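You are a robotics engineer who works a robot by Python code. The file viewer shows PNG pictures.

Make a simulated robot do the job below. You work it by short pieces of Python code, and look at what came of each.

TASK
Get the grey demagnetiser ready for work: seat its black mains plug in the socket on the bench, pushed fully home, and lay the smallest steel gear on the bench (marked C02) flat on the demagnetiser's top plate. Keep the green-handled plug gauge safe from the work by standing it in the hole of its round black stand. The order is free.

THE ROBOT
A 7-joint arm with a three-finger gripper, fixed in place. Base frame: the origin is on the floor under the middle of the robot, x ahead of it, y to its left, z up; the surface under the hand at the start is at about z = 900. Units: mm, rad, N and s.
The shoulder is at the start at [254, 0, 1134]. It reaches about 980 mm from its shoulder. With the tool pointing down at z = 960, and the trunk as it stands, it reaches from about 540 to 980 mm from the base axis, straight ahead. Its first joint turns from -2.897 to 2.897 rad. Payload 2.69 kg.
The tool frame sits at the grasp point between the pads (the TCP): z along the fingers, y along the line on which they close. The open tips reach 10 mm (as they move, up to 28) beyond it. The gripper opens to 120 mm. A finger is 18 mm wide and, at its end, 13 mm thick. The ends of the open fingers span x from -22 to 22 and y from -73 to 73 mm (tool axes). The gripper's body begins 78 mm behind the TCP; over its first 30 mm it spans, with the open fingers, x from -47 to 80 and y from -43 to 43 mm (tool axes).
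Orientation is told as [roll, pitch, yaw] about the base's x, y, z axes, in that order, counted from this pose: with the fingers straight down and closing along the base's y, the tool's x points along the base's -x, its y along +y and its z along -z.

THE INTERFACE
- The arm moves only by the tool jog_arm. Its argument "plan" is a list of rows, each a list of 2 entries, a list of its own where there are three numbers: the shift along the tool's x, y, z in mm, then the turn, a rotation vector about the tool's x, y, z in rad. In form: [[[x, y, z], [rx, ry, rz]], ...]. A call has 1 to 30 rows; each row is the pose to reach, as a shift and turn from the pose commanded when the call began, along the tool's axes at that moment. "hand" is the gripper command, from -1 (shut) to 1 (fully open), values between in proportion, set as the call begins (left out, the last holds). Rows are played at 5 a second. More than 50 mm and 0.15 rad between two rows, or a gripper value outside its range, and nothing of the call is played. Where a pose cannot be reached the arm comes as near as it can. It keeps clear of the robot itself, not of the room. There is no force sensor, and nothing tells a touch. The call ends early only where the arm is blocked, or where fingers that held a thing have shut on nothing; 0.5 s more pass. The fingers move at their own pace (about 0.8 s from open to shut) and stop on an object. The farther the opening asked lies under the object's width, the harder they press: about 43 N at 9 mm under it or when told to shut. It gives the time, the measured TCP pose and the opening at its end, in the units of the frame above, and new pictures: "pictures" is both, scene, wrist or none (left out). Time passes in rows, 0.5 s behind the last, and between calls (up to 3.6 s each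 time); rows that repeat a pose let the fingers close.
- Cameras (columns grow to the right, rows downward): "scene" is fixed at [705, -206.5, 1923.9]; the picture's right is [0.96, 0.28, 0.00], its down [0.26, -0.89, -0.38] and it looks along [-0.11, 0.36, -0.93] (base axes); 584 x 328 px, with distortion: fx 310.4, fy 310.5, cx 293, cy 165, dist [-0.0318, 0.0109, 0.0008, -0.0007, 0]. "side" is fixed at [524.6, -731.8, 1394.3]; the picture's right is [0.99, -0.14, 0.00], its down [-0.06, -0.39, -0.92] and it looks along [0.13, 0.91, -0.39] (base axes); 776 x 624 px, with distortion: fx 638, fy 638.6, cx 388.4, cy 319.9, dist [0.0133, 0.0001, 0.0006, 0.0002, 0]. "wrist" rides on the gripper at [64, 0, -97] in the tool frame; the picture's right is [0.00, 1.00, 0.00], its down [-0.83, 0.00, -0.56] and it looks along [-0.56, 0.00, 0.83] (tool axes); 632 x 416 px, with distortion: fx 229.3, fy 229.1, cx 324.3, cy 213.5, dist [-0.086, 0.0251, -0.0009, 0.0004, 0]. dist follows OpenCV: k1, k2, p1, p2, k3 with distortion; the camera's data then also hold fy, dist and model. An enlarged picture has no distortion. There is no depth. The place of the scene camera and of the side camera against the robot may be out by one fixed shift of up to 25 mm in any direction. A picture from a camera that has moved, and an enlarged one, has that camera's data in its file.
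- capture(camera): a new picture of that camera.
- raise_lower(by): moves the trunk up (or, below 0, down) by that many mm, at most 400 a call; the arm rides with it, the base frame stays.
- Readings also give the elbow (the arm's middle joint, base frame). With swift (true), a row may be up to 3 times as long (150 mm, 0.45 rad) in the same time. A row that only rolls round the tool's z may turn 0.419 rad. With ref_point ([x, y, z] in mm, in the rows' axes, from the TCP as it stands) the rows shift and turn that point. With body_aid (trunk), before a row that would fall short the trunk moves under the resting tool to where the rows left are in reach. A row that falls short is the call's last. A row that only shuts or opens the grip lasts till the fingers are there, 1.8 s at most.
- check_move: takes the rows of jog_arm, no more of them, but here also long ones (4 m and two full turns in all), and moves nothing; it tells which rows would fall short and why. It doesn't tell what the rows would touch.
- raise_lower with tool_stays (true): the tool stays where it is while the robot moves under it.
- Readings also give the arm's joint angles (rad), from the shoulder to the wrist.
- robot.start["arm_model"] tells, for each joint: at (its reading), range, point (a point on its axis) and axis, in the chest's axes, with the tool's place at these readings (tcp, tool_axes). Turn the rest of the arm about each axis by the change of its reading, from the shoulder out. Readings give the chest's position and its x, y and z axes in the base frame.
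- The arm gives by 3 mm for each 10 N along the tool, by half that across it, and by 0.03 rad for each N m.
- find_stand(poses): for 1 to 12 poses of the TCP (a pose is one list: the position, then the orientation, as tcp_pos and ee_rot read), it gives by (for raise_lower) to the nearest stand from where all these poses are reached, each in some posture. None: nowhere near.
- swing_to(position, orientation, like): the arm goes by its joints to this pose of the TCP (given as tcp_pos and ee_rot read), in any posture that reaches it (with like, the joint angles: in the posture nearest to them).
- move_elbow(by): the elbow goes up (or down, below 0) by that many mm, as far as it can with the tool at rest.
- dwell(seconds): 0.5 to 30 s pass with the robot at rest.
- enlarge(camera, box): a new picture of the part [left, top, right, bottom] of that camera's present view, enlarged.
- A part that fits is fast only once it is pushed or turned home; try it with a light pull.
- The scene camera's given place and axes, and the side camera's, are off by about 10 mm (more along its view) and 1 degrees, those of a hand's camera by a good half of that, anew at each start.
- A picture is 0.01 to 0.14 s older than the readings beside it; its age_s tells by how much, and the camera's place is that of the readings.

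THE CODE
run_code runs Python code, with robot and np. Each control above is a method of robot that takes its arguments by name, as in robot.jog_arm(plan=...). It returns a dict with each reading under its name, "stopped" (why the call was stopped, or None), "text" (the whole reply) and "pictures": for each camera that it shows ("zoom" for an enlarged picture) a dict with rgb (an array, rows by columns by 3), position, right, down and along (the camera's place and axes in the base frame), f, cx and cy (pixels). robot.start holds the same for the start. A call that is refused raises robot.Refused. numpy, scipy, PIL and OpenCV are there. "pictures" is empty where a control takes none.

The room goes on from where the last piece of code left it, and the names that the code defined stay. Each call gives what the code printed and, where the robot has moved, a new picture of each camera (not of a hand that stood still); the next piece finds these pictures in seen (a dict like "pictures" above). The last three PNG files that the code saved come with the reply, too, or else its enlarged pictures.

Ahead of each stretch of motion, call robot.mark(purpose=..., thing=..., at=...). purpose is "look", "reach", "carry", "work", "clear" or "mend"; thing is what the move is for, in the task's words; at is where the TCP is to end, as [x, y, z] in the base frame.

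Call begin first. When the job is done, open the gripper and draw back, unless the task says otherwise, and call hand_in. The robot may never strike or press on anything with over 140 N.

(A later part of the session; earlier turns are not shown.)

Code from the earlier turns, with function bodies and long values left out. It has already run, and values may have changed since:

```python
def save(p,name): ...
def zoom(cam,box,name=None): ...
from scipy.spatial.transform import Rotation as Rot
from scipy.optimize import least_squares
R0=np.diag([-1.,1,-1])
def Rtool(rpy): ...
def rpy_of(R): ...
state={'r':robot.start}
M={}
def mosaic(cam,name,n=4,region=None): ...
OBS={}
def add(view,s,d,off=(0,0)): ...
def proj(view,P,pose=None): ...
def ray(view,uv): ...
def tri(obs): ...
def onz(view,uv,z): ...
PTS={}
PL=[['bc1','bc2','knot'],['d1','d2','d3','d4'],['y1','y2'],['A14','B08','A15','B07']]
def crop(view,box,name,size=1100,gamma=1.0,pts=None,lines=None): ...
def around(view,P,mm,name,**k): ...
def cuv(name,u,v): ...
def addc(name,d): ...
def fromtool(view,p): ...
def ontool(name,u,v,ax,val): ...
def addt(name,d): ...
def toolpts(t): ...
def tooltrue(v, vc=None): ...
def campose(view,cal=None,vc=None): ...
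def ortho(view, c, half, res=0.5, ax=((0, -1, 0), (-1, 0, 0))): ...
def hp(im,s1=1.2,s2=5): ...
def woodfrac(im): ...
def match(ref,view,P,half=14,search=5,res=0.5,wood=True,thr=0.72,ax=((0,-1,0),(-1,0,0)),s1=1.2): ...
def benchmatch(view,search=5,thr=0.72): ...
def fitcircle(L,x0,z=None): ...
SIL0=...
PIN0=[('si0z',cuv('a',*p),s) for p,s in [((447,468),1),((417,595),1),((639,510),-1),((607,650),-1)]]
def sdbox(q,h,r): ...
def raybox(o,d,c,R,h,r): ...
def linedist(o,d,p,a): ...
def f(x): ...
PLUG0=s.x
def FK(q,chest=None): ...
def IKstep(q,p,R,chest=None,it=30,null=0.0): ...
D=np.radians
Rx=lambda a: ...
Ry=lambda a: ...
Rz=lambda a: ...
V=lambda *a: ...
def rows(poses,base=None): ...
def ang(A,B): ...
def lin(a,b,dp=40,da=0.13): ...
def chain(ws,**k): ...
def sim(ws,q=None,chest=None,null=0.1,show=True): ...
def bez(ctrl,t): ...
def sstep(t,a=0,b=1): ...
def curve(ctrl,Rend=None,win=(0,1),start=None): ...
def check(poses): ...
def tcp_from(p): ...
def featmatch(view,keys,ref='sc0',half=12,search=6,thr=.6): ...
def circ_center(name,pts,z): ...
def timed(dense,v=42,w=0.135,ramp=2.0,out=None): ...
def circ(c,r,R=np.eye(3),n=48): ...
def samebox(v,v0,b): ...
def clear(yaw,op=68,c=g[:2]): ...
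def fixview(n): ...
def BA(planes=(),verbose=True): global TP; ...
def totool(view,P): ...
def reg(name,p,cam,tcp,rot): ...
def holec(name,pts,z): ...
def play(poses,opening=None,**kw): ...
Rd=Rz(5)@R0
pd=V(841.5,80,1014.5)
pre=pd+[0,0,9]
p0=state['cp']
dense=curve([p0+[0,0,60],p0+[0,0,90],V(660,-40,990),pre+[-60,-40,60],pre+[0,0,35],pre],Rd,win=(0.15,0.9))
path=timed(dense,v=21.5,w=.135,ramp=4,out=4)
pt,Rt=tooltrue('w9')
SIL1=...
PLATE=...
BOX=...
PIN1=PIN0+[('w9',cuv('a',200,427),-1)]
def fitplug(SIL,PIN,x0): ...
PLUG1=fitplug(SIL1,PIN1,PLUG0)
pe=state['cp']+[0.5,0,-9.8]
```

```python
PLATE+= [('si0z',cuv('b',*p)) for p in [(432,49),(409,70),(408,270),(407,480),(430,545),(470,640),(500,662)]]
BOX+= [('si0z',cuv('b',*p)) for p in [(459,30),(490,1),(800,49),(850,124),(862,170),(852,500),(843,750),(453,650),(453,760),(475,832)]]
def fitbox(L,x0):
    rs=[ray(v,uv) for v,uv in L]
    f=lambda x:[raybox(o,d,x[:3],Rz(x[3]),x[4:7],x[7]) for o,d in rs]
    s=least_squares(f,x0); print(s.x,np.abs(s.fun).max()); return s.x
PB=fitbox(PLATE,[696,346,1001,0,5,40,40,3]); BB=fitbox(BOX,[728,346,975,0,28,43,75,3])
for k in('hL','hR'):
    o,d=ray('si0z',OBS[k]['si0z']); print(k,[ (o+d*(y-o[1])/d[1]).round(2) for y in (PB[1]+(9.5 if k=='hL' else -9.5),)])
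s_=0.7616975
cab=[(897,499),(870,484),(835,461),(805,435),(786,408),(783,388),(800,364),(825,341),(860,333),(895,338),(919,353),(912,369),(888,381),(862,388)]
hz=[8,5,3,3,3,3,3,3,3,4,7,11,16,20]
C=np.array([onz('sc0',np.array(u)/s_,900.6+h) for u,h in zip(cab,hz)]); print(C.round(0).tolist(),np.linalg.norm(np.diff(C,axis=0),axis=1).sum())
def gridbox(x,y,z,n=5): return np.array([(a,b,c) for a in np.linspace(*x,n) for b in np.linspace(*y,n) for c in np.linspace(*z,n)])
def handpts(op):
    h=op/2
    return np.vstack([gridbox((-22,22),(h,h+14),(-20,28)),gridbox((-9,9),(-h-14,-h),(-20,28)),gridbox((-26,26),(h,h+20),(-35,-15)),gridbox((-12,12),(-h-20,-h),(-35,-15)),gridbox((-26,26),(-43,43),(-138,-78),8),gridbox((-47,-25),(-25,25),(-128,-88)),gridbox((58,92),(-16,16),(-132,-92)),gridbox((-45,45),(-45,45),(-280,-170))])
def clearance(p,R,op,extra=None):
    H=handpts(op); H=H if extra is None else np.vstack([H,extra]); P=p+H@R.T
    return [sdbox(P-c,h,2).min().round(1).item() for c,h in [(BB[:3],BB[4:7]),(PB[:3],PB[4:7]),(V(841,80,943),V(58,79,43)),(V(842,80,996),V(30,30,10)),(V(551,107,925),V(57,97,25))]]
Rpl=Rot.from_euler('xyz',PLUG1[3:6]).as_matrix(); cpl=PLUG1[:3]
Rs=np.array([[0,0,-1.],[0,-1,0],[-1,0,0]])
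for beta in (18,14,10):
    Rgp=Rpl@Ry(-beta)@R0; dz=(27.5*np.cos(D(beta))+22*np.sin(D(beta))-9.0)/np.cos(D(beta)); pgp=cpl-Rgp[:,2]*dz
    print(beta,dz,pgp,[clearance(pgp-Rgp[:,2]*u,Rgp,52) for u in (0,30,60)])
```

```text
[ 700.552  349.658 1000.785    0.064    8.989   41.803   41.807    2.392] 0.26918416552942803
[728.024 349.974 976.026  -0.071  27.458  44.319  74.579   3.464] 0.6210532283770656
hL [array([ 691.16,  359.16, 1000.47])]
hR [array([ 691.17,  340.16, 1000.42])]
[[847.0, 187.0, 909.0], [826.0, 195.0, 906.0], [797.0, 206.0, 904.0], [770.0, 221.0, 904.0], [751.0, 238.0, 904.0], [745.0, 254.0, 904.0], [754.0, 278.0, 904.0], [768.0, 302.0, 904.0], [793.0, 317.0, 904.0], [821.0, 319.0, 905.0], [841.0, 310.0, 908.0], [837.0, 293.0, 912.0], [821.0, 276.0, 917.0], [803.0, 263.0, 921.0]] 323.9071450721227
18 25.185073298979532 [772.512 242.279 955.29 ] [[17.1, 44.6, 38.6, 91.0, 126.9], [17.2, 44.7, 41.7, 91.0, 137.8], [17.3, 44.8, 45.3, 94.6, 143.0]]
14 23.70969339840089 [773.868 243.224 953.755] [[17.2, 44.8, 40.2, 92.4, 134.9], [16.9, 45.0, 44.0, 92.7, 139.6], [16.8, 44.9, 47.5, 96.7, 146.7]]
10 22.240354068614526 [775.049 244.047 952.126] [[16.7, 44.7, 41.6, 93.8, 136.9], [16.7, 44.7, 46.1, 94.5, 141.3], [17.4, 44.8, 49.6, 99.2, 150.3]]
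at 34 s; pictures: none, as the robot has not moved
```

```python
beta=12
Rgp=Rpl@Ry(-beta)@R0; dz=(27.5*np.cos(D(beta))+22*np.sin(D(beta))-8.5)/np.cos(D(beta)); pgp=cpl-Rgp[:,2]*dz
SOCK=V(691.3,349.8,1000.5)
Ri=Rs@Ry(-beta)@R0; pin_=SOCK-[12,0,0]-Ri[:,2]*dz; ppre=pin_-[19+14,0,0]
print(pgp,dz,pin_,ppre)
def carrydense(pa,Ra,pb,Rb):
    out=[]
    Ra0=Rz(34.8)@R0; Rb0=Ry(-(90-beta))@Rz(180)@R0
    da=Rot.from_matrix(Ra0.T@Ra).as_rotvec(); db=Rot.from_matrix(Rb0.T@Rb).as_rotvec()
    for t in np.linspace(0,1,300):
        p=bez([pa,pa+[3,-3,80],V(730,205,1030),V(620,215,1015),V(610,330,1008),pb],t)
        u=np.clip((t-.06)/.84,0,1); u=.5*u+.5*sstep(u); w=sstep(t,.25,1.0)
        out.append((p,Ry(-(90-beta)*w)@Rz(34.8+(180-34.8)*u)@R0@Rot.from_rotvec(da*(1-u)+db*u).as_matrix()))
    return out
dense=carrydense(pgp,Rgp,ppre,Ri); path=timed(dense,v=24,w=.125,ramp=3,out=4); print(len(path))
plugpts=(gridbox((-20,32),(-18,18),(-31,12))@Rpl.T+cpl-pgp)@Rgp
q=sim([(state['cp']+[0,0,40],state['cR']),(pgp+[0,0,80],Rgp),(pgp,Rgp)])
for p,R in path:
    q=sim([(p,R)],q,show=False); rel=p+R@((Rpl@[32,0,0]+cpl-pgp)@Rgp)
    print(p.round(0),q.round(2),clearance(p,R,36,plugpts),'lead',np.linalg.norm(rel-[855,160,915]).round(0))
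sim([(pin_,Ri)],q); print(clearance(pin_,Ri,36))
check([(state['cp']+[0,0,40],state['cR']),(pgp+[0,0,80],Rgp),(pgp,Rgp)]+path[1::2]+[(pin_+[10,0,0],Ri),(pin_+[-70,0,25],Ri)])
```

```text
[774.526 243.68  953.46 ] 23.486349300387737 [ 656.327  349.8   1005.383] [ 623.327  349.8   1005.383]
29
  q [-0.26  0.82  0.29  1.47 -0.26  1.    0.02] err 0.0 margin [2.6  1.24 2.25 1.1  2.6  0.85 2.86] elbow [ 552.   92. 1376.] wrist [ 795.  257. 1188.] maxstep 0.05
[775. 243. 957.] [-0.26  0.81  0.29  1.47 -0.26  1.01  0.02] [20.0, 48.0, 47.3, 98.4, 136.3] lead 115.0
[774. 243. 969.] [-0.26  0.79  0.29  1.47 -0.25  1.03  0.01] [20.6, 49.3, 46.4, 99.0, 135.6] lead 116.0
[771. 240. 986.] [-0.25  0.76  0.31  1.48 -0.26  1.05 -0.05] [23.0, 54.6, 47.9, 97.3, 131.3] lead 122.0
[764. 236. 998.] [-0.23  0.73  0.34  1.51 -0.29  1.05 -0.15] [22.4, 52.1, 46.9, 97.3, 124.5] lead 130.0
[ 757.  233. 1006.] [-0.21  0.7   0.36  1.55 -0.31  1.04 -0.25] [26.2, 45.5, 46.9, 99.3, 117.3] lead 139.0
[ 749.  231. 1011.] [-0.19  0.67  0.39  1.59 -0.33  1.02 -0.35] [30.3, 39.5, 48.5, 102.8, 109.9] lead 147.0
[ 740.  230. 1015.] [-0.18  0.64  0.42  1.64 -0.35  1.   -0.44] [34.4, 37.9, 51.9, 107.7, 103.1] lead 156.0
[ 731.  229. 1017.] [-0.17  0.61  0.44  1.7  -0.39  0.95 -0.51] [38.3, 41.0, 55.9, 113.0, 96.9] lead 165.0
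[ 723.  229. 1018.] [-0.16  0.57  0.45  1.76 -0.43  0.89 -0.58] [41.4, 43.8, 59.2, 115.8, 91.5] lead 174.0
[ 714.  230. 1019.] [-0.16  0.53  0.46  1.83 -0.48  0.82 -0.62] [42.3, 44.4, 63.0, 119.3, 86.8] lead 183.0
[ 706.  231. 1020.] [-0.18  0.5   0.46  1.9  -0.54  0.75 -0.65] [40.7, 44.0, 67.4, 123.5, 82.7] lead 191.0
[ 698.  233. 1020.] [-0.2   0.46  0.45  1.97 -0.62  0.68 -0.66] [37.2, 40.0, 72.4, 128.4, 78.5] lead 199.0
[ 690.  236. 1020.] [-0.24  0.43  0.43  2.04 -0.72  0.62 -0.64] [33.5, 35.6, 78.1, 134.2, 74.3] lead 207.0
[ 682.  239. 1019.] [-0.3   0.4   0.39  2.1  -0.84  0.56 -0.6 ] [30.8, 31.8, 84.6, 140.7, 70.3] lead 214.0
[ 675.  243. 1019.] [-0.37  0.37  0.34  2.16 -1.    0.51 -0.51] [30.8, 29.3, 91.9, 148.0, 66.8] lead 221.0
[ 668.  247. 1018.] [-0.46  0.36  0.28  2.21 -1.19  0.49 -0.38] [29.5, 28.6, 99.9, 156.1, 64.0] lead 228.0
[ 661.  252. 1017.] [-0.54  0.35  0.24  2.26 -1.39  0.5  -0.24] [26.6, 26.1, 108.4, 163.8, 62.3] lead 234.0
[ 655.  257. 1016.] [-0.6   0.35  0.22  2.31 -1.58  0.55 -0.11] [23.9, 22.4, 115.4, 169.3, 61.6] lead 240.0
[ 648.  263. 1015.] [-0.65  0.37  0.22  2.34 -1.72  0.62 -0.03] [22.7, 18.6, 120.8, 175.0, 61.9] lead 246.0
[ 643.  270. 1014.] [-0.7   0.39  0.23  2.37 -1.82  0.72  0.02] [22.6, 16.5, 127.1, 181.6, 63.3] lead 251.0
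[ 637.  277. 1013.] [-0.74  0.43  0.23  2.39 -1.89  0.82  0.04] [20.8, 15.1, 134.4, 189.3, 65.8] lead 256.0
[ 632.  286. 1012.] [-0.8   0.47  0.23  2.4  -1.93  0.93  0.03] [17.7, 12.3, 143.0, 197.9, 69.8] lead 261.0
[ 628.  295. 1011.] [-0.85  0.52  0.22  2.4  -1.95  1.04  0.01] [15.1, 7.7, 152.8, 207.6, 73.5] lead 266.0
[ 624.  305. 1010.] [-0.91  0.57  0.2   2.39 -1.96  1.14 -0.03] [19.1, 10.1, 163.9, 218.5, 78.8] lead 270.0
[ 621.  316. 1009.] [-0.98  0.63  0.18  2.37 -1.96  1.23 -0.07] [22.9, 13.9, 176.2, 230.6, 85.9] lead 275.0
[ 620.  328. 1008.] [-1.04  0.68  0.14  2.34 -1.95  1.31 -0.13] [25.6, 16.6, 188.4, 243.5, 94.9] lead 279.0
[ 621.  342. 1006.] [-1.09  0.74  0.12  2.3  -1.94  1.37 -0.14] [25.8, 16.8, 198.5, 255.1, 106.2] lead 285.0
[ 623.  349. 1005.] [-1.1   0.75  0.1   2.27 -1.94  1.38 -0.14] [23.8, 14.8, 202.9, 259.8, 112.5] lead 287.0
[ 623.  350. 1005.] [-1.11  0.76  0.09  2.27 -1.94  1.37 -0.14] [23.3, 14.3, 203.3, 260.2, 113.3] lead 287.0
  q [-1.08  0.76  0.04  2.23 -2.    1.32 -0.15] err 0.0 margin [1.77 1.3  2.5  0.32 0.86 0.66 2.85] elbow [ 394.  264. 1392.] wrist [ 426.  350. 1054.] maxstep 0.03
[12.3, 3.3, 188.7, 243.2, 112.8]
every row is in reach
at 34 s; pictures: scene, wrist, side
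```

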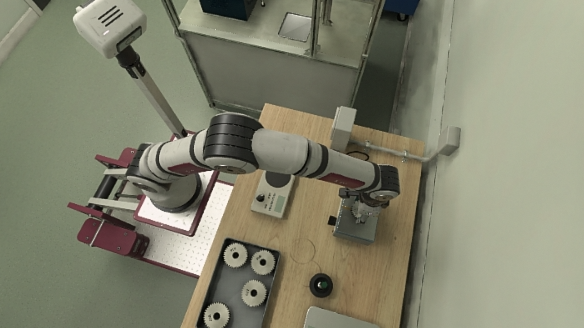

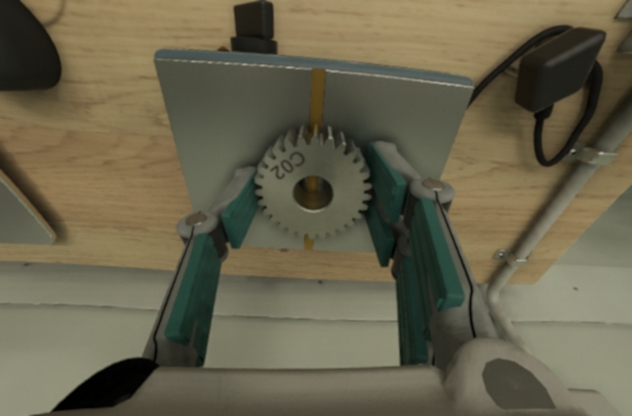

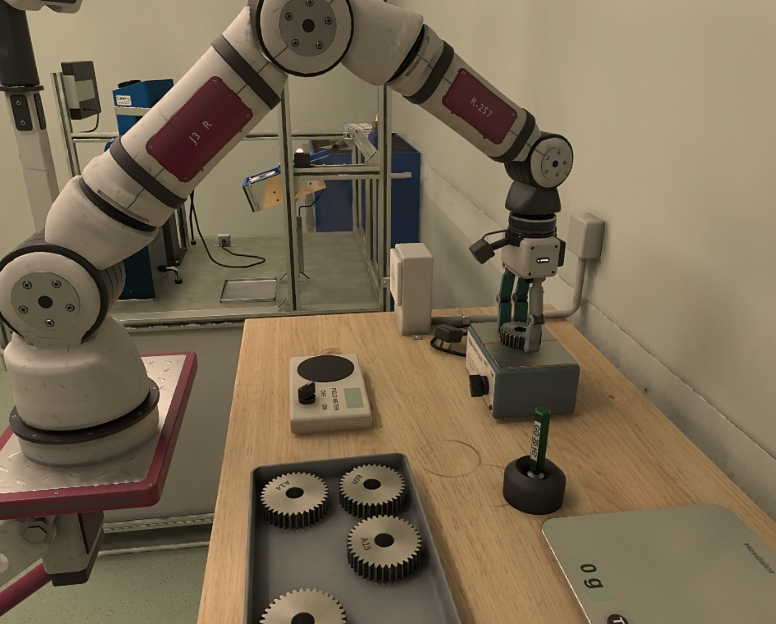

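```python
up=state['cp']+[0,0,32]
robot.mark(purpose='clear',thing='smallest steel gear (C02)',at=up.round().tolist())
r=play([(state['cp'],state['cR'])],opening=76)
r=play(timed(curve([up]),v=25,ramp=1,out=1))
pre=pgp-Rgp[:,2]*36
p0=state['cp']
path=timed(curve([p0+[-5,30,25],V(800,215,1075),pre-Rgp[:,2]*50,pre],Rgp,win=(0.02,0.85)),v=36,w=.12,ramp=2,out=4)
cl=np.array([clearance(p,R,60) for p,R in path]); print(cl.min(0)); assert cl.min()>9
robot.mark(purpose='reach',thing='black mains plug',at=pgp.round().tolist())
r=play(path,opening=52)
mosaic('wrist','w10',4); mosaic('side','si10',4,(370,170,640,440)); fixview(10)
print(M['w10']['tcp_c'])
around('si10',fromtool('si10',(0,0,-30)),150,'a',gamma=.7); around('w10',cpl,50,'b',gamma=.5); crop('w10',(0,0,2717,1798),'c',gamma=.7,size=1400);
```

```text
{'time_s': 34.4, 'tcp_pos': [840.8, 79.8, 1012.4], 'ee_rot': [-0.002, 0.002, 0.092], 'opening': 75.6, 'joint angles': [-0.019, 0.703, 0.185, 1.463, -0.145, 0.99, 0.15]}
stopped None rows 1 dpos [-1.2 -0.2 -1.3] drot [-0.006 -0.001  0.005]
{'time_s': 35.4, 'tcp_pos': [840.3, 83.8, 1045.2], 'ee_rot': [-0.002, 0.0, 0.092], 'opening': 75.6, 'joint angles': [-0.019, 0.665, 0.19, 1.429, -0.136, 1.059, 0.145]}
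stopped None rows 3 dpos [-1.7  3.8 -0.5] drot [-0.006 -0.003  0.005]
[ 12.7  40.7  36.   16.  141.2]
{'time_s': 37.8, 'tcp_pos': [777.5, 245.6, 988.3], 'ee_rot': [-0.002, 0.108, 0.61], 'opening': 51.5, 'joint angles': [-0.244, 0.777, 0.326, 1.438, -0.274, 1.08, 0.028]}
stopped None rows 10 dpos [-0.197 -0.171 -0.959] drot [-0.005 -0.001  0.004]
w10 (1798, 2717, 3) 25 tiles; cx,cy 1394.0 920.0 ['stopped', 'text', '3.60 times; it has an f, cx and cy of its own', 'pictures']
si10 (1083, 1078, 3) 4 tiles; cx,cy 74.0 602.0 ['stopped', 'text', '4.01 times; it has an f, cx and cy of its own', 'pictures']
[776.421 247.142 990.396]
at 38 s; pictures: scene, wrist, side, a.png, b.png, c.png
```

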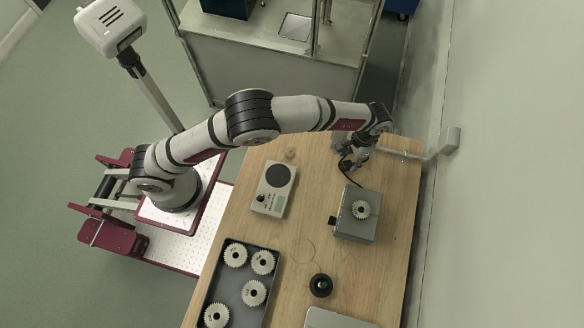

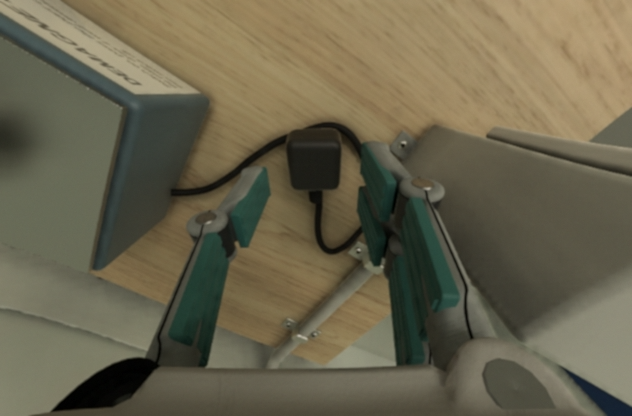

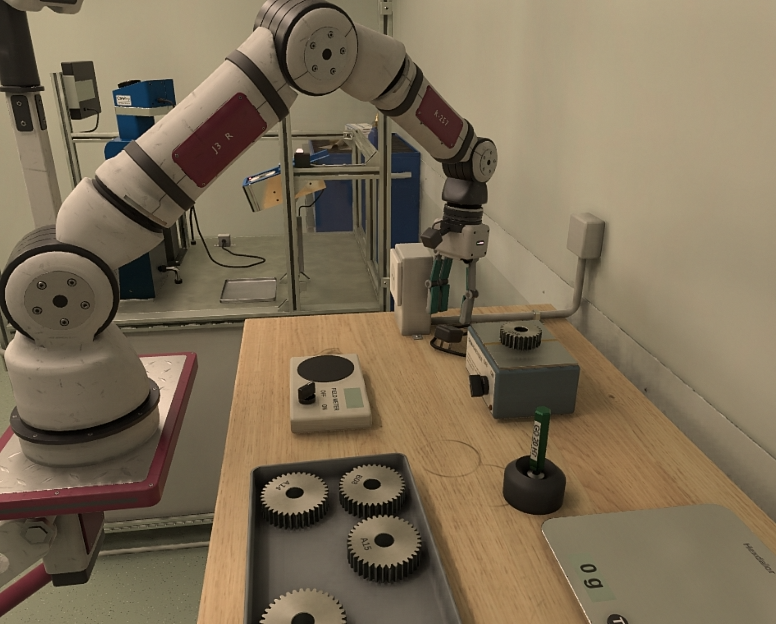

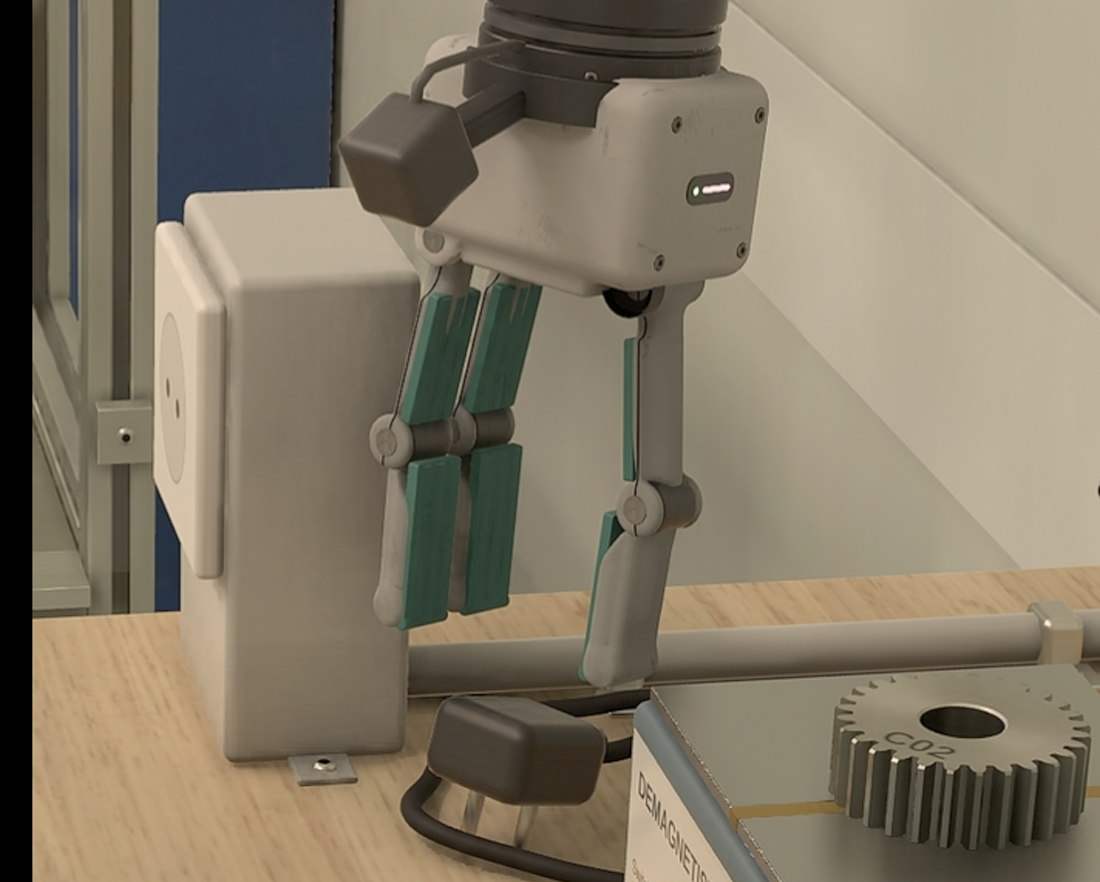

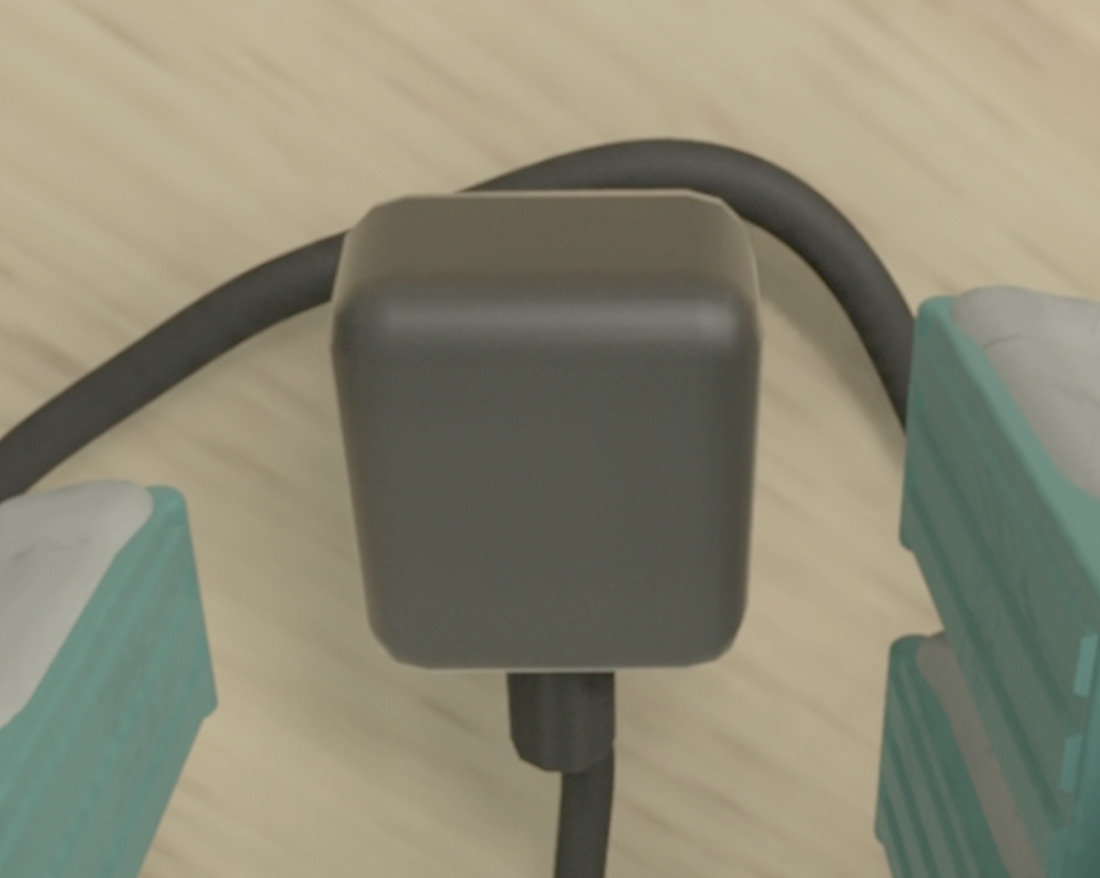

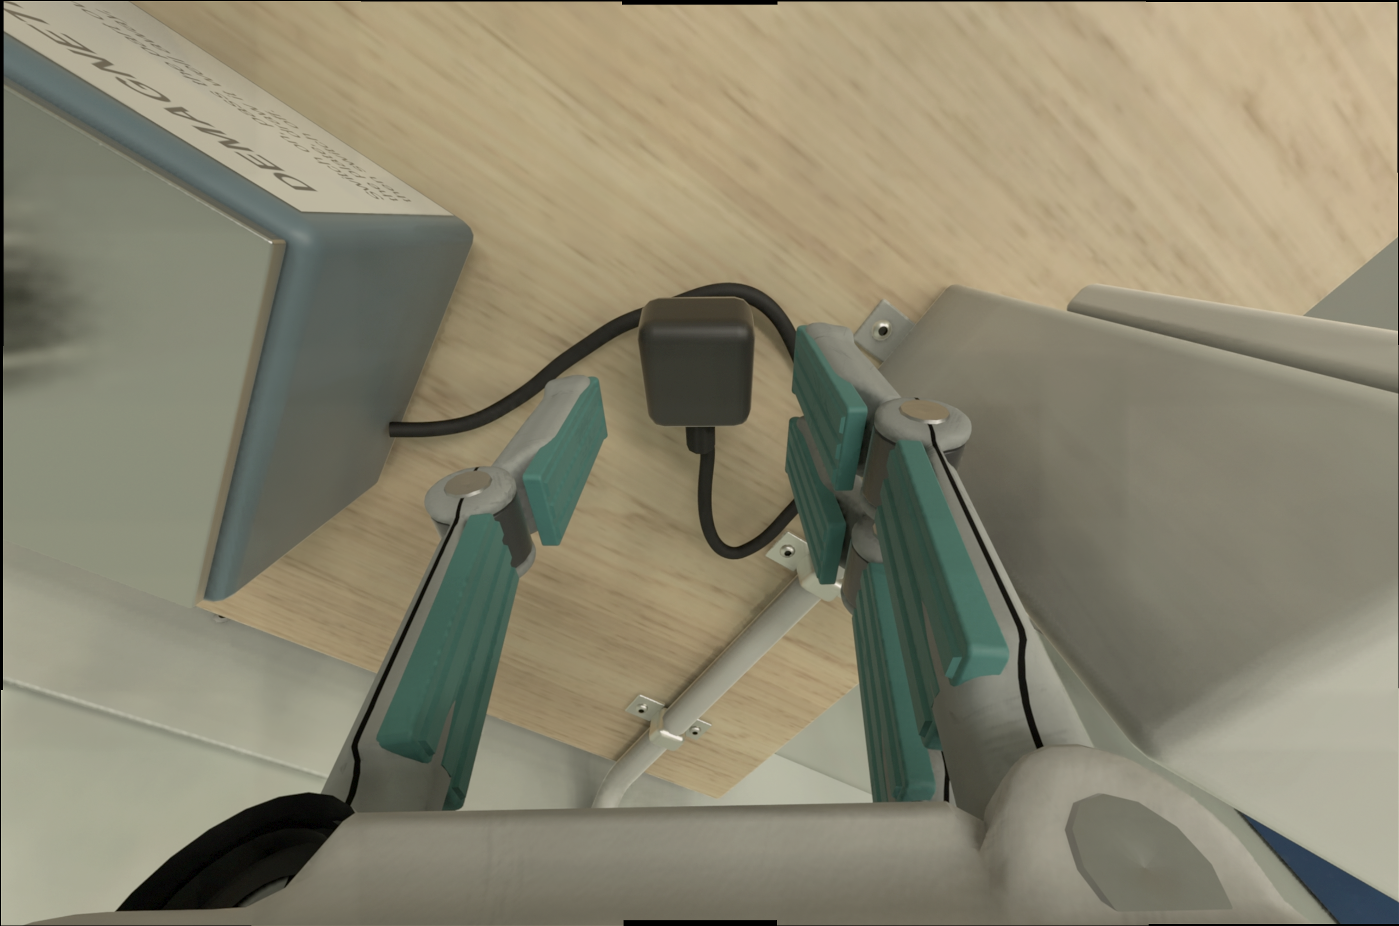

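```python
addt('a',dict(s1=(677.5,124.5),s2=(759.5,115),s3=(658.5,262.5),s4=(741.5,250),led=(696,190.5)))
addc('c',dict(foot=(882,330),dc1=(272,243.5),bc2=(719,797.5)))
benchmatch('w10',search=5,thr=.7)
BA(PL,verbose=['dc1','foot','bc2'])
SIL2=SIL1+[('w10',cuv('b',*p)) for p in [(410,195),(540,192),(680,189),(720,199),(752,240),(761,345),(754,470),(746,600),(730,643),(690,665),(560,667),(430,668),(392,655),(368,615),(350,480),(333,345),(343,250),(370,208)]]
PLUG2=fitplug(SIL2,PIN1,PLUG1)
Rpl=Rot.from_euler('xyz',PLUG2[3:6]).as_matrix(); cpl=PLUG2[:3]
pt,Rt=tooltrue('w10'); print('plug in tool',totool('w10',cpl),'rot err',Rot.from_matrix(Rpl@Ry(-beta)@R0@Rt.T).as_rotvec(),'true-cmd',pt-state['cp'],Rot.from_matrix(Rt@state['cR'].T).as_rotvec())
for a,b in [((404,630),(921,299)),((508,606),(875,839))]:
    P,e=tri({'si10':cuv('a',*a),'w10':cuv('b',*b)}); print(totool('w10',P),e)
```

```text
w10 8 matches; shift [0.693 0.207 0.   ] [0.621 1.419 0.   ]
cost 133.4 n 618 bench 900.67 TP [  22.2    3.9   61.4   10.3  -37.5   21.9    4.3   17.    42.1 -127.7  -91.7    6.4   42.6]
scene [ 4.5  5.9 -6.8] [6.7 0.  7.3] sd [0.9 1.  1.3] [1.  0.9 0.9]
side [-1.2 -4.  -9.9] [-0.6  2.6 -4.4] sd [0.7 1.  0.7] [0.4 0.9 0.5]
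wrist [6.1 2.8 4.4] [-9.5  3.3 20.4] sd [0.2 0.2 0.4] [0.7 0.8 0.8]
sc0 87 rms 0.32
si0 73 rms 0.4
si9 2 rms 0.64
w0 67 rms 0.34 [ 0.1 -0.1  0.2  1.  -0.7 -0.1] true-reading [ 0.1 -0.1  0.2]
w1 31 rms 0.34 [ 0.1 -1.2  0.2 -0.2 -0.5  0.6] true-reading [ 0.4 -1.   0.9]
w10 11 rms 2.5 [ 0.2 -0.1 -0.4  1.   1.  -0.4] true-reading [-0.3  0.7  0.6]
w2 36 rms 0.2 [-0.7  1.   0.2 -0.5 -0.3  2.2] true-reading [-0.4 -0.3  0.7]
w4 8 rms 0.48 [-0.2 -0.2 -0.5 -0.9 -0.3 -1.1] true-reading [0.8 0.2 0.4]
w5 20 rms 0.33 [ 0.3  0.5 -0.1  0.7 -0.   0. ] true-reading [1.4 1.1 0.4]
w9 21 rms 0.47 [ 0.   0.1  0.5 -1.2  0.5 -0.9] true-reading [0.5 0.5 1.4]
bc2 [1030.79  427.72  900.38] [0.9 0.9 0.5] {'sc0': 0.7, 'si0': 3.0, 'w10': 2.2}
foot [728.44 296.24 904.4 ] [0.5 0.6 0.6] {'sc0': 0.4, 'si0': 0.5, 'w2': 1.0, 'w9': 0.5, 'w10': 0.3}
dc1 [785.18 155.45 986.28] [0.4 0.5 0.5] {'w9': 0.6, 'si9': 0.9, 'w10': 0.3}
[772.364 242.32  930.195   0.      0.315   0.606  19.905  17.819  11.864   6.058   0.351   9.593] [ 0.011 18.061 34.741] 0.45780512355238123
plug in tool [-0.124 -0.39  59.054] rot err [ 0.002 -0.001 -0.004] true-cmd [-0.508  0.499 -0.34 ] [-0.004 -0.001  0.004]
[21.857 26.38  27.728] [0.117 0.117]
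[-22.686  26.624  27.909] [0.563 0.563]
at 38 s; pictures: none, as the robot has not moved
```

```python
state['cR']=Rot.from_rotvec([-0.004,-0.001,0.004]).as_matrix()@state['cR']; state['cp']=state['cp']+[-0.5,0.5,-0.2]
Rgp=Rpl@Ry(-beta)@R0; pgp=cpl-Rgp[:,2]*23.5
robot.mark(purpose='reach',thing='black mains plug',at=pgp.round().tolist())
r=play(timed(curve([pgp],Rgp),v=14,ramp=1.5,out=3))
p=zoom('wrist',[235,110,400,270],'a'); reg('w11',p,'wrist',r['tcp_pos'],r['ee_rot']); fixview(11)
def plugwire(c,R,x=None,view=None):
    x=PLUG2 if x is None else x; h=x[6:9]; rr=x[9]
    n=np.random.RandomState(0).randn(3000,3); n/=np.linalg.norm(n,axis=1)[:,None]
    P=c+(np.sign(n)*(h-rr)+n*rr)@R.T
    from scipy.spatial import ConvexHull
    hv=ConvexHull(proj(view,P)).vertices; L=[P[np.r_[hv,hv[0]]]]
    for s in (1,-1): L.append((c+np.array([[0,s*9.5,-12],[0,s*9.5,-31]])@R.T,(0,255,0)))
    return L
pt,Rt=tooltrue('w11')
crop('w11',(0,0,632,415),'a',gamma=.55,lines=plugwire(pt+Rt[:,2]*23.5,Rt@R0.T@Ry(beta),view='w11')); print(totool('w11',cpl))
```

```text
{'time_s': 39.2, 'tcp_pos': [772.0, 243.1, 952.1], 'ee_rot': [-0.002, 0.108, 0.61], 'opening': 51.5, 'joint angles': [-0.248, 0.813, 0.312, 1.48, -0.286, 1.0, 0.038]}
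stopped None rows 5 dpos [-2.405 -0.63  -1.463] drot [-0.003  0.001  0.004]
[-2.41  -0.864 23.116]
at 39 s; pictures: scene, wrist, side, a.png
```

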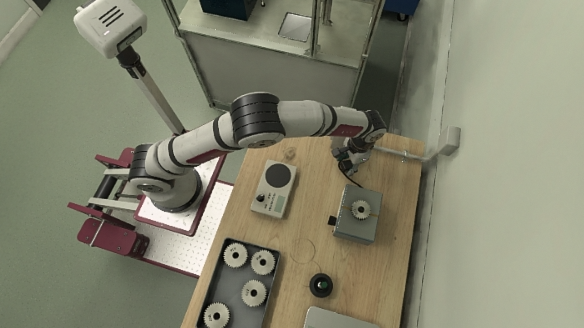

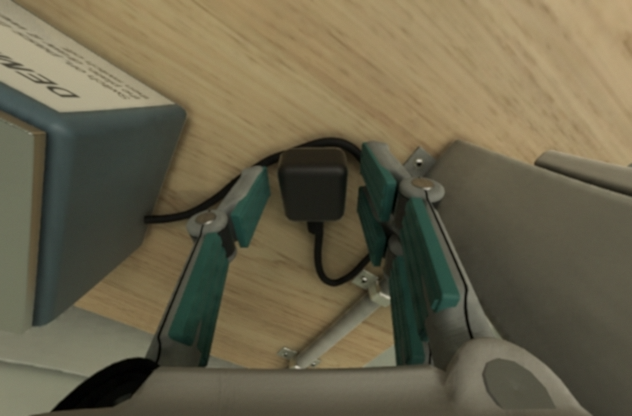

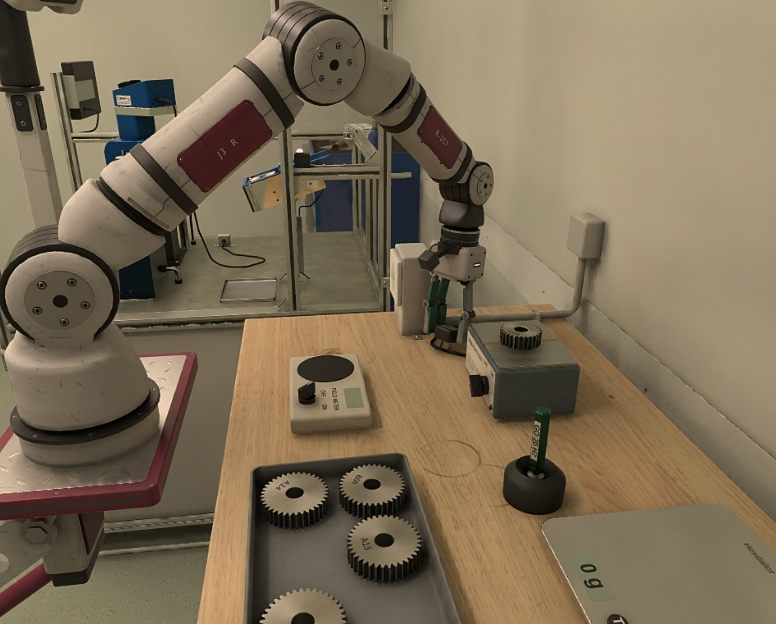

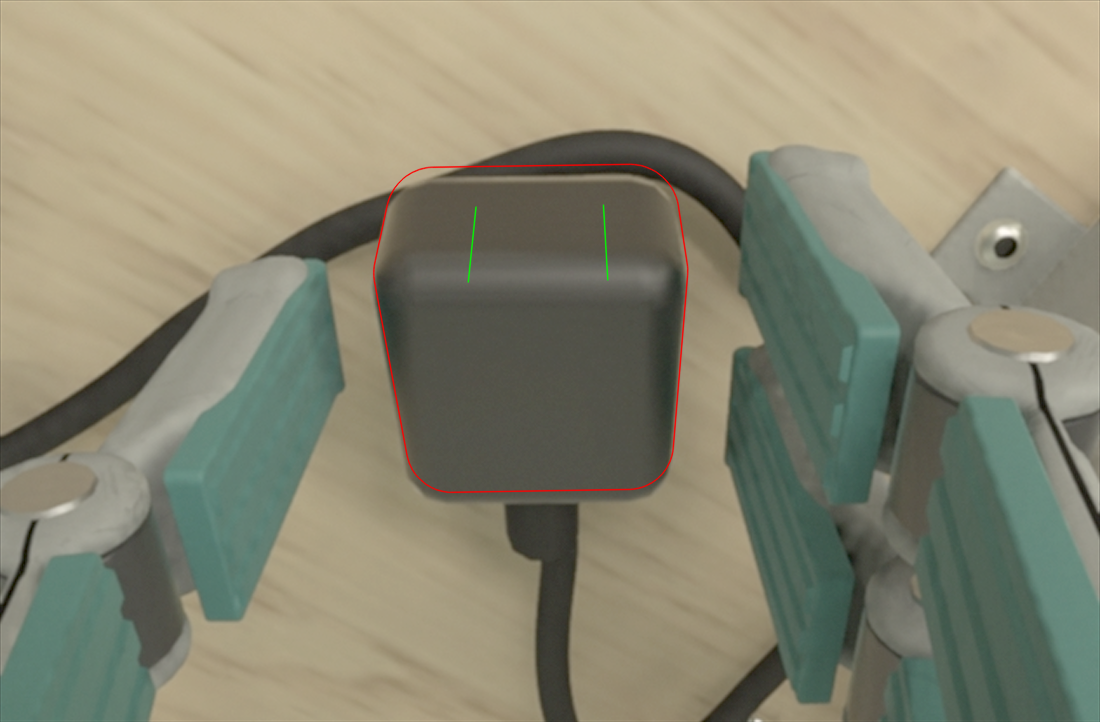

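```python
robot.mark(purpose='reach',thing='black mains plug',at=pgp.round().tolist())
r=play([(state['cp'],state['cR'])],opening=0)
p=zoom('wrist',[255,130,375,240]); reg('w12',p,'wrist',r['tcp_pos'],r['ee_rot'])
p=zoom('side',[400,290,500,370]); reg('si12',p,'side',r['tcp_pos'],r['ee_rot'])
p=zoom('scene',[310,140,395,188]); reg('sc12',p,'scene',r['tcp_pos'],r['ee_rot']); fixview(12)
pt,Rt=tooltrue('w12')
crop('w12',(0,0,632,415),'a',gamma=.55,lines=plugwire(pt+Rt@[-1.5,0,23.5],Rt@R0.T@Ry(beta),view='w12')); print(totool('w12',cpl))
around('si12',cpl,48,'b',gamma=.55,lines=plugwire(cpl,Rpl,view='si12'),size=900); around('sc12',cpl,48,'c',gamma=.55,lines=plugwire(cpl,Rpl,view='sc12'),size=900);
```

```text
{'time_s': 40.2, 'tcp_pos': [772.4, 243.0, 952.4], 'ee_rot': [-0.003, 0.11, 0.602], 'opening': 36.2, 'joint angles': [-0.248, 0.813, 0.311, 1.477, -0.284, 1.005, 0.044]}
stopped None rows 1 dpos [-2.005 -0.73  -1.163] drot [-0.005  0.002 -0.004]
[-2.095 -0.201 23.038]
at 40 s; pictures: scene, wrist, side, a.png, b.png, c.png
```

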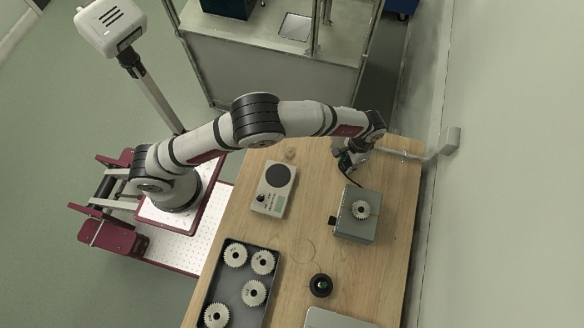

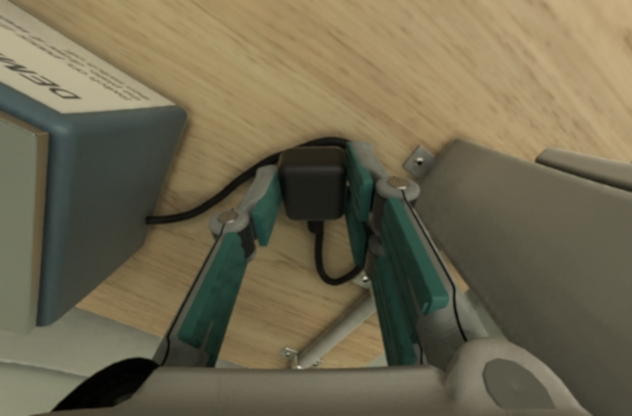

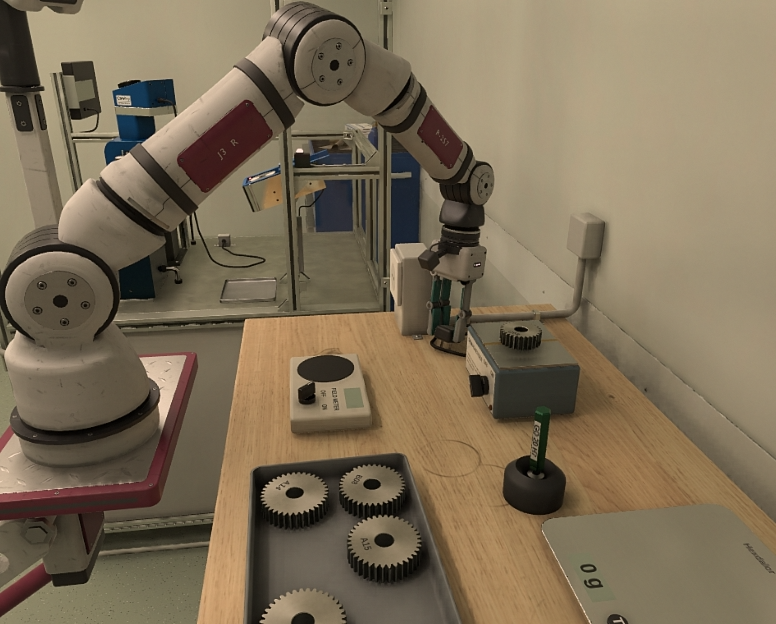

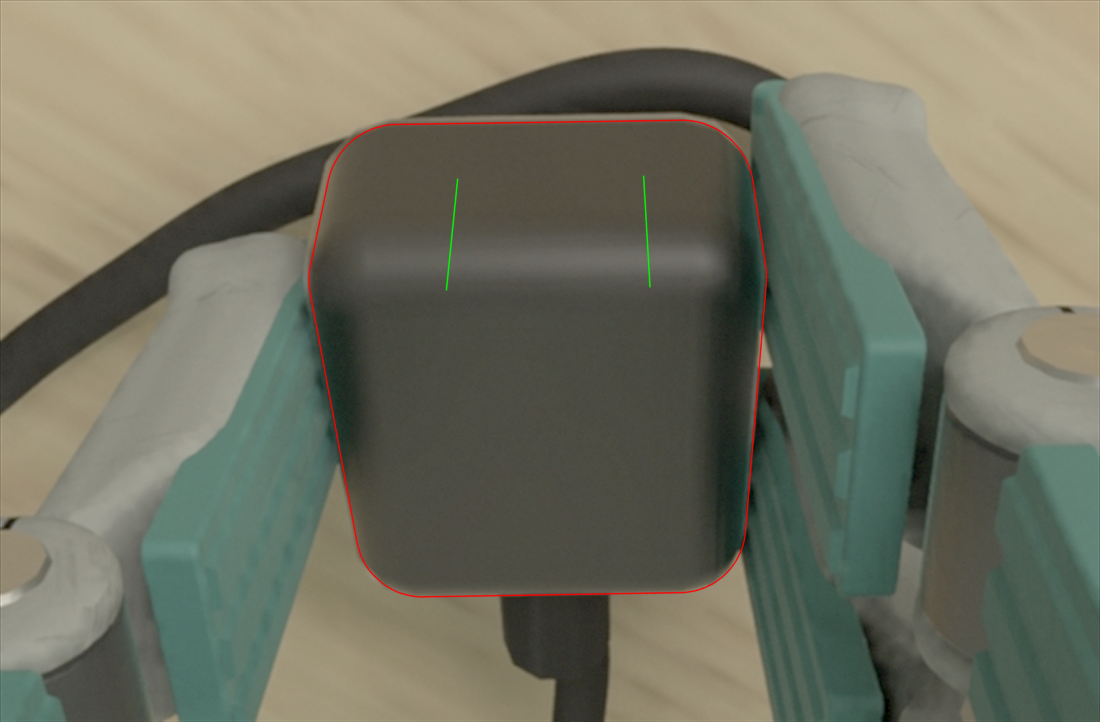

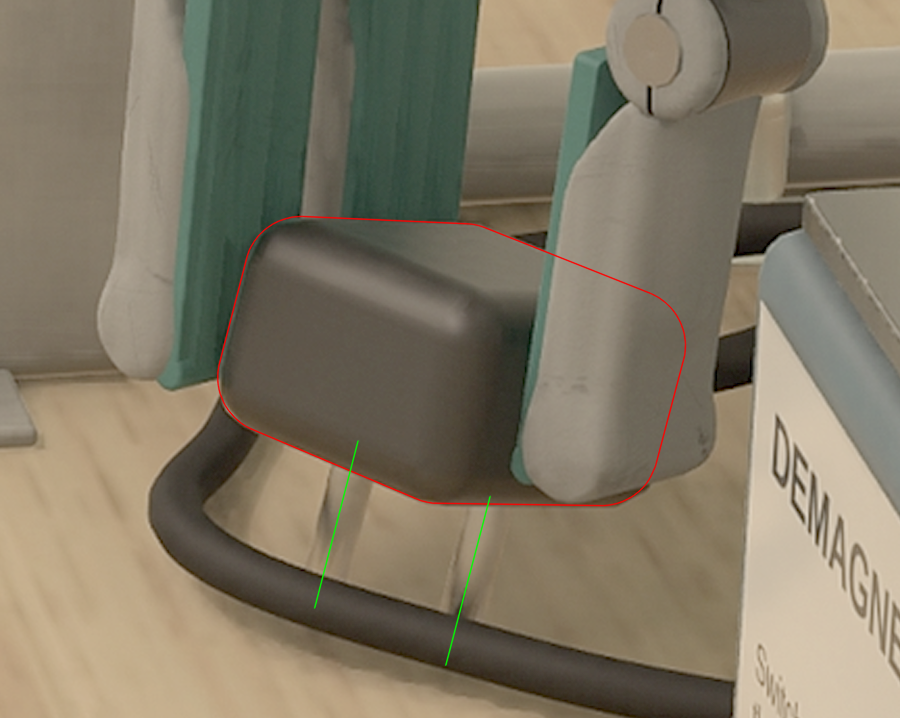

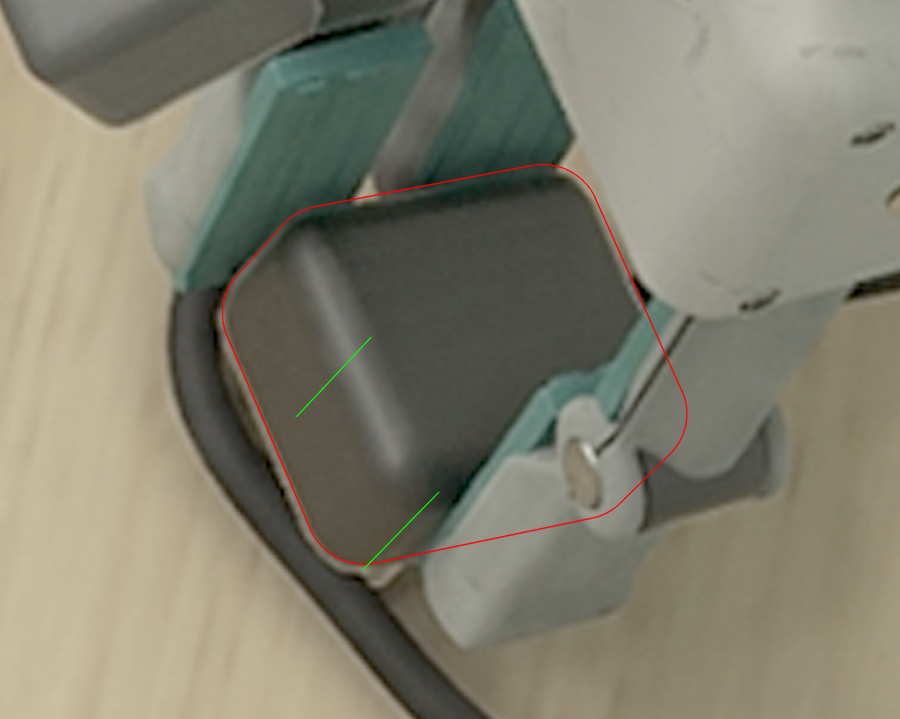

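```python
pc=V(-1.3,-0.15,23.3)
Ri=Rs@Ry(-beta)@R0; pin_=SOCK-[12,0,0]-Ri@pc; ppre=pin_-[19+12,0,0]
def carrydense(pa,Ra,pb,Rb):
    out=[]
    Ra0=Rz(34.8)@R0; Rb0=Ry(-(90-beta))@Rz(180)@R0
    da=Rot.from_matrix(Ra0.T@Ra).as_rotvec(); db=Rot.from_matrix(Rb0.T@Rb).as_rotvec()
    for t in np.linspace(0,1,300):
        p=bez([pa,pa+[3,-3,80],V(730,205,1030),V(610,215,1015),V(600,335,1008),pb],t)
        u=np.clip((t-.06)/.84,0,1); u=.5*u+.5*sstep(u); w=sstep(t,.25,1.0)
        out.append((p,Ry(-(90-beta)*w)@Rz(34.8+(180-34.8)*u)@R0@Rot.from_rotvec(da*(1-u)+db*u).as_matrix()))
    return out
dense=carrydense(state['cp'],state['cR'],ppre,Ri)
cl=np.array([clearance(p,R,36,plugpts) for p,R in dense[::5]]); print(cl.min(0)); assert cl.min()>10
path=timed(dense[:150],v=20,w=.125,ramp=4,out=2); check(path)
robot.mark(purpose='carry',thing='black mains plug',at=ppre.round().tolist())
r=play(path)
p=zoom('wrist',[255,130,375,240]); reg('w13',p,'wrist',r['tcp_pos'],r['ee_rot']); fixview(13); pt,Rt=tooltrue('w13')
crop('w13',(0,0,632,415),'a',gamma=.55,lines=plugwire(pt+Rt@pc,Rt@R0.T@Ry(beta),view='w13'),size=800)
p=zoom('side',[340,230,520,380],'b'); p=zoom('scene',[280,110,420,200],'c')
```

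```text
[19.5 12.3 46.3 97.1 59. ]
every row is in reach
{'time_s': 43.9, 'tcp_pos': [676.6, 239.7, 1018.3], 'ee_rot': [-0.328, 0.177, 1.902], 'opening': 36.2, 'joint angles': [-0.271, 0.393, 0.438, 2.107, -0.86, 0.579, -0.559]}
stopped None rows 16 dpos [-1.607  0.161 -1.04 ] drot [-0.005 -0.001 -0.004]
at 44 s; pictures: scene, wrist, side, a.png, b.png, c.png
```

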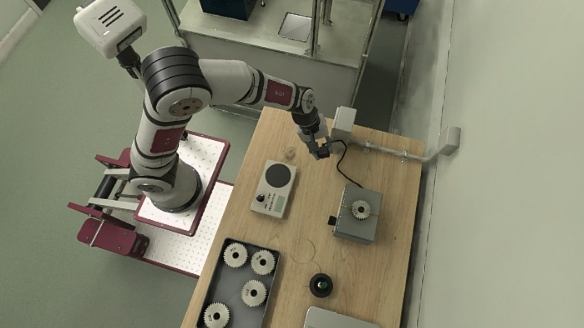

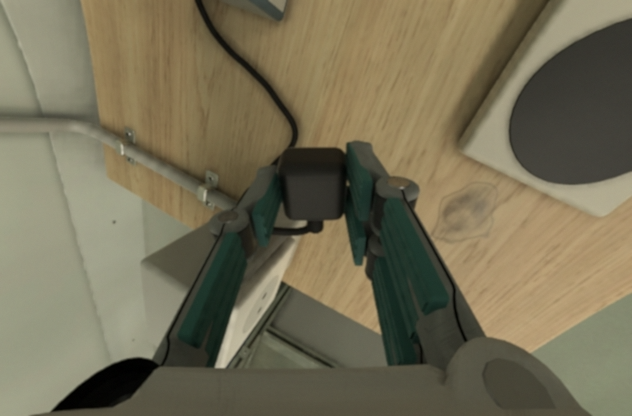

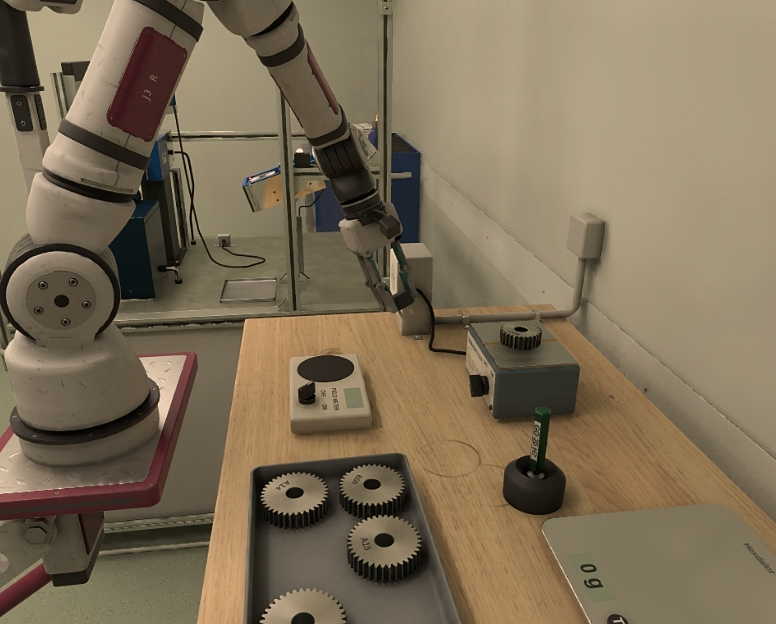

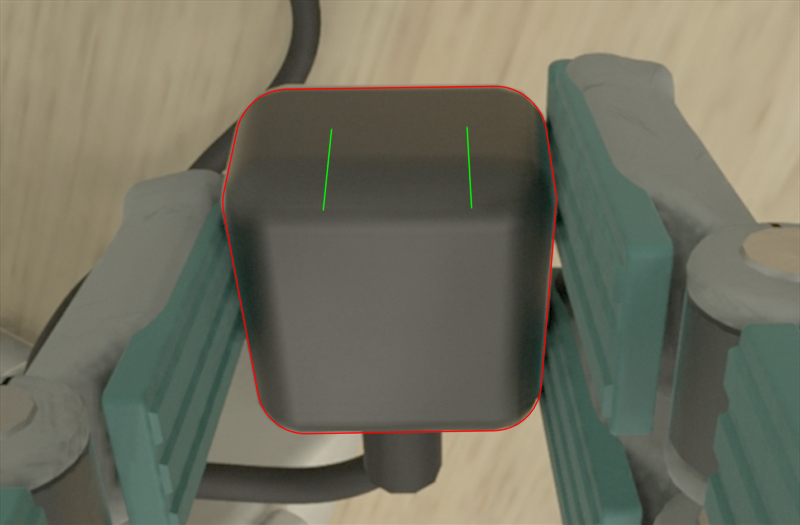

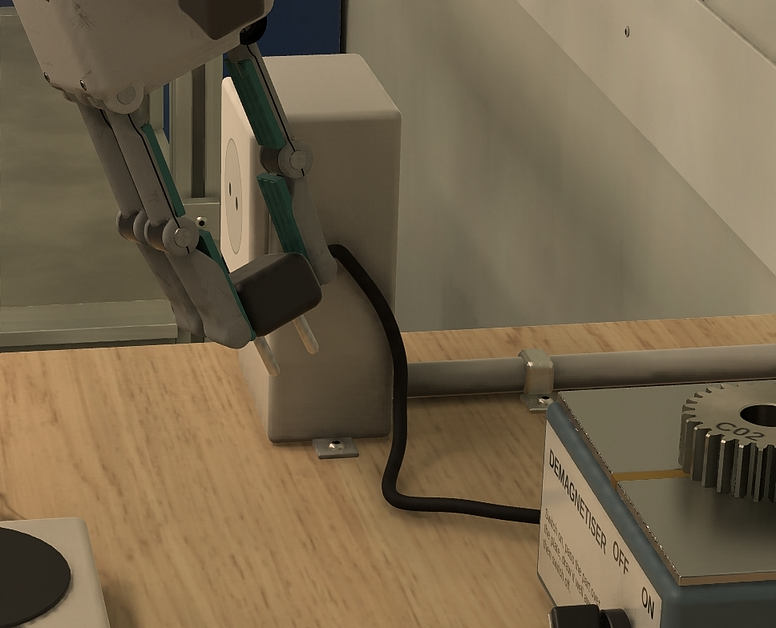

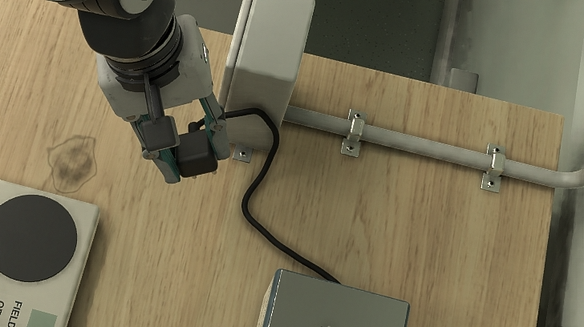

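```python
p=zoom('side',[360,265,460,345]); reg('si13',p,'side',r['tcp_pos'],r['ee_rot']); fixview(13)
path=timed(dense[149:],v=16,w=.125,ramp=2,out=5); check(path)
robot.mark(purpose='carry',thing='black mains plug',at=ppre.round().tolist())
r=play(path)
mosaic('wrist','w14',4); mosaic('side','si14',6,(290,205,450,350)); mosaic('scene','sc14',6,(270,85,370,160)); fixview(14)
print(M['w14']['tcp_c']); pt,Rt=tooltrue('w14')
c14=pt+Rt@pc
around('w14',c14+[15,0,5],48,'a',gamma=.6); around('si14',c14+[15,0,0],50,'b',gamma=.6); around('sc14',c14+[12,0,0],50,'c',gamma=.6);
```

```text
every row is in reach
{'time_s': 47.4, 'tcp_pos': [625.2, 351.1, 1005.7], 'ee_rot': [0.03, 1.356, -3.117], 'opening': 36.4, 'joint angles': [-1.009, 0.757, 0.209, 2.264, -1.953, 1.438, -0.183]}
stopped None rows 17 dpos [-0.579  1.45  -0.916] drot [-0.006  0.005 -0.005]
w14 (1798, 2717, 3) 25 tiles; cx,cy 1394.0 920.0 ['stopped', 'text', '3.60 times; it has an f, cx and cy of its own', 'pictures']
si14 (872, 960, 3) 4 tiles; cx,cy 591.0 691.0 ['stopped', 'text', '6.02 times; it has an f, cx and cy of its own', 'pictures']
sc14 (452, 611, 3) 4 tiles; cx,cy 143.0 483.0 ['stopped', 'text', '5.93 times; it has an f, cx and cy of its own', 'pictures']
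[ 623.3    348.968 1006.327]
at 47 s; pictures: scene, wrist, side, a.png, b.png, c.png
```

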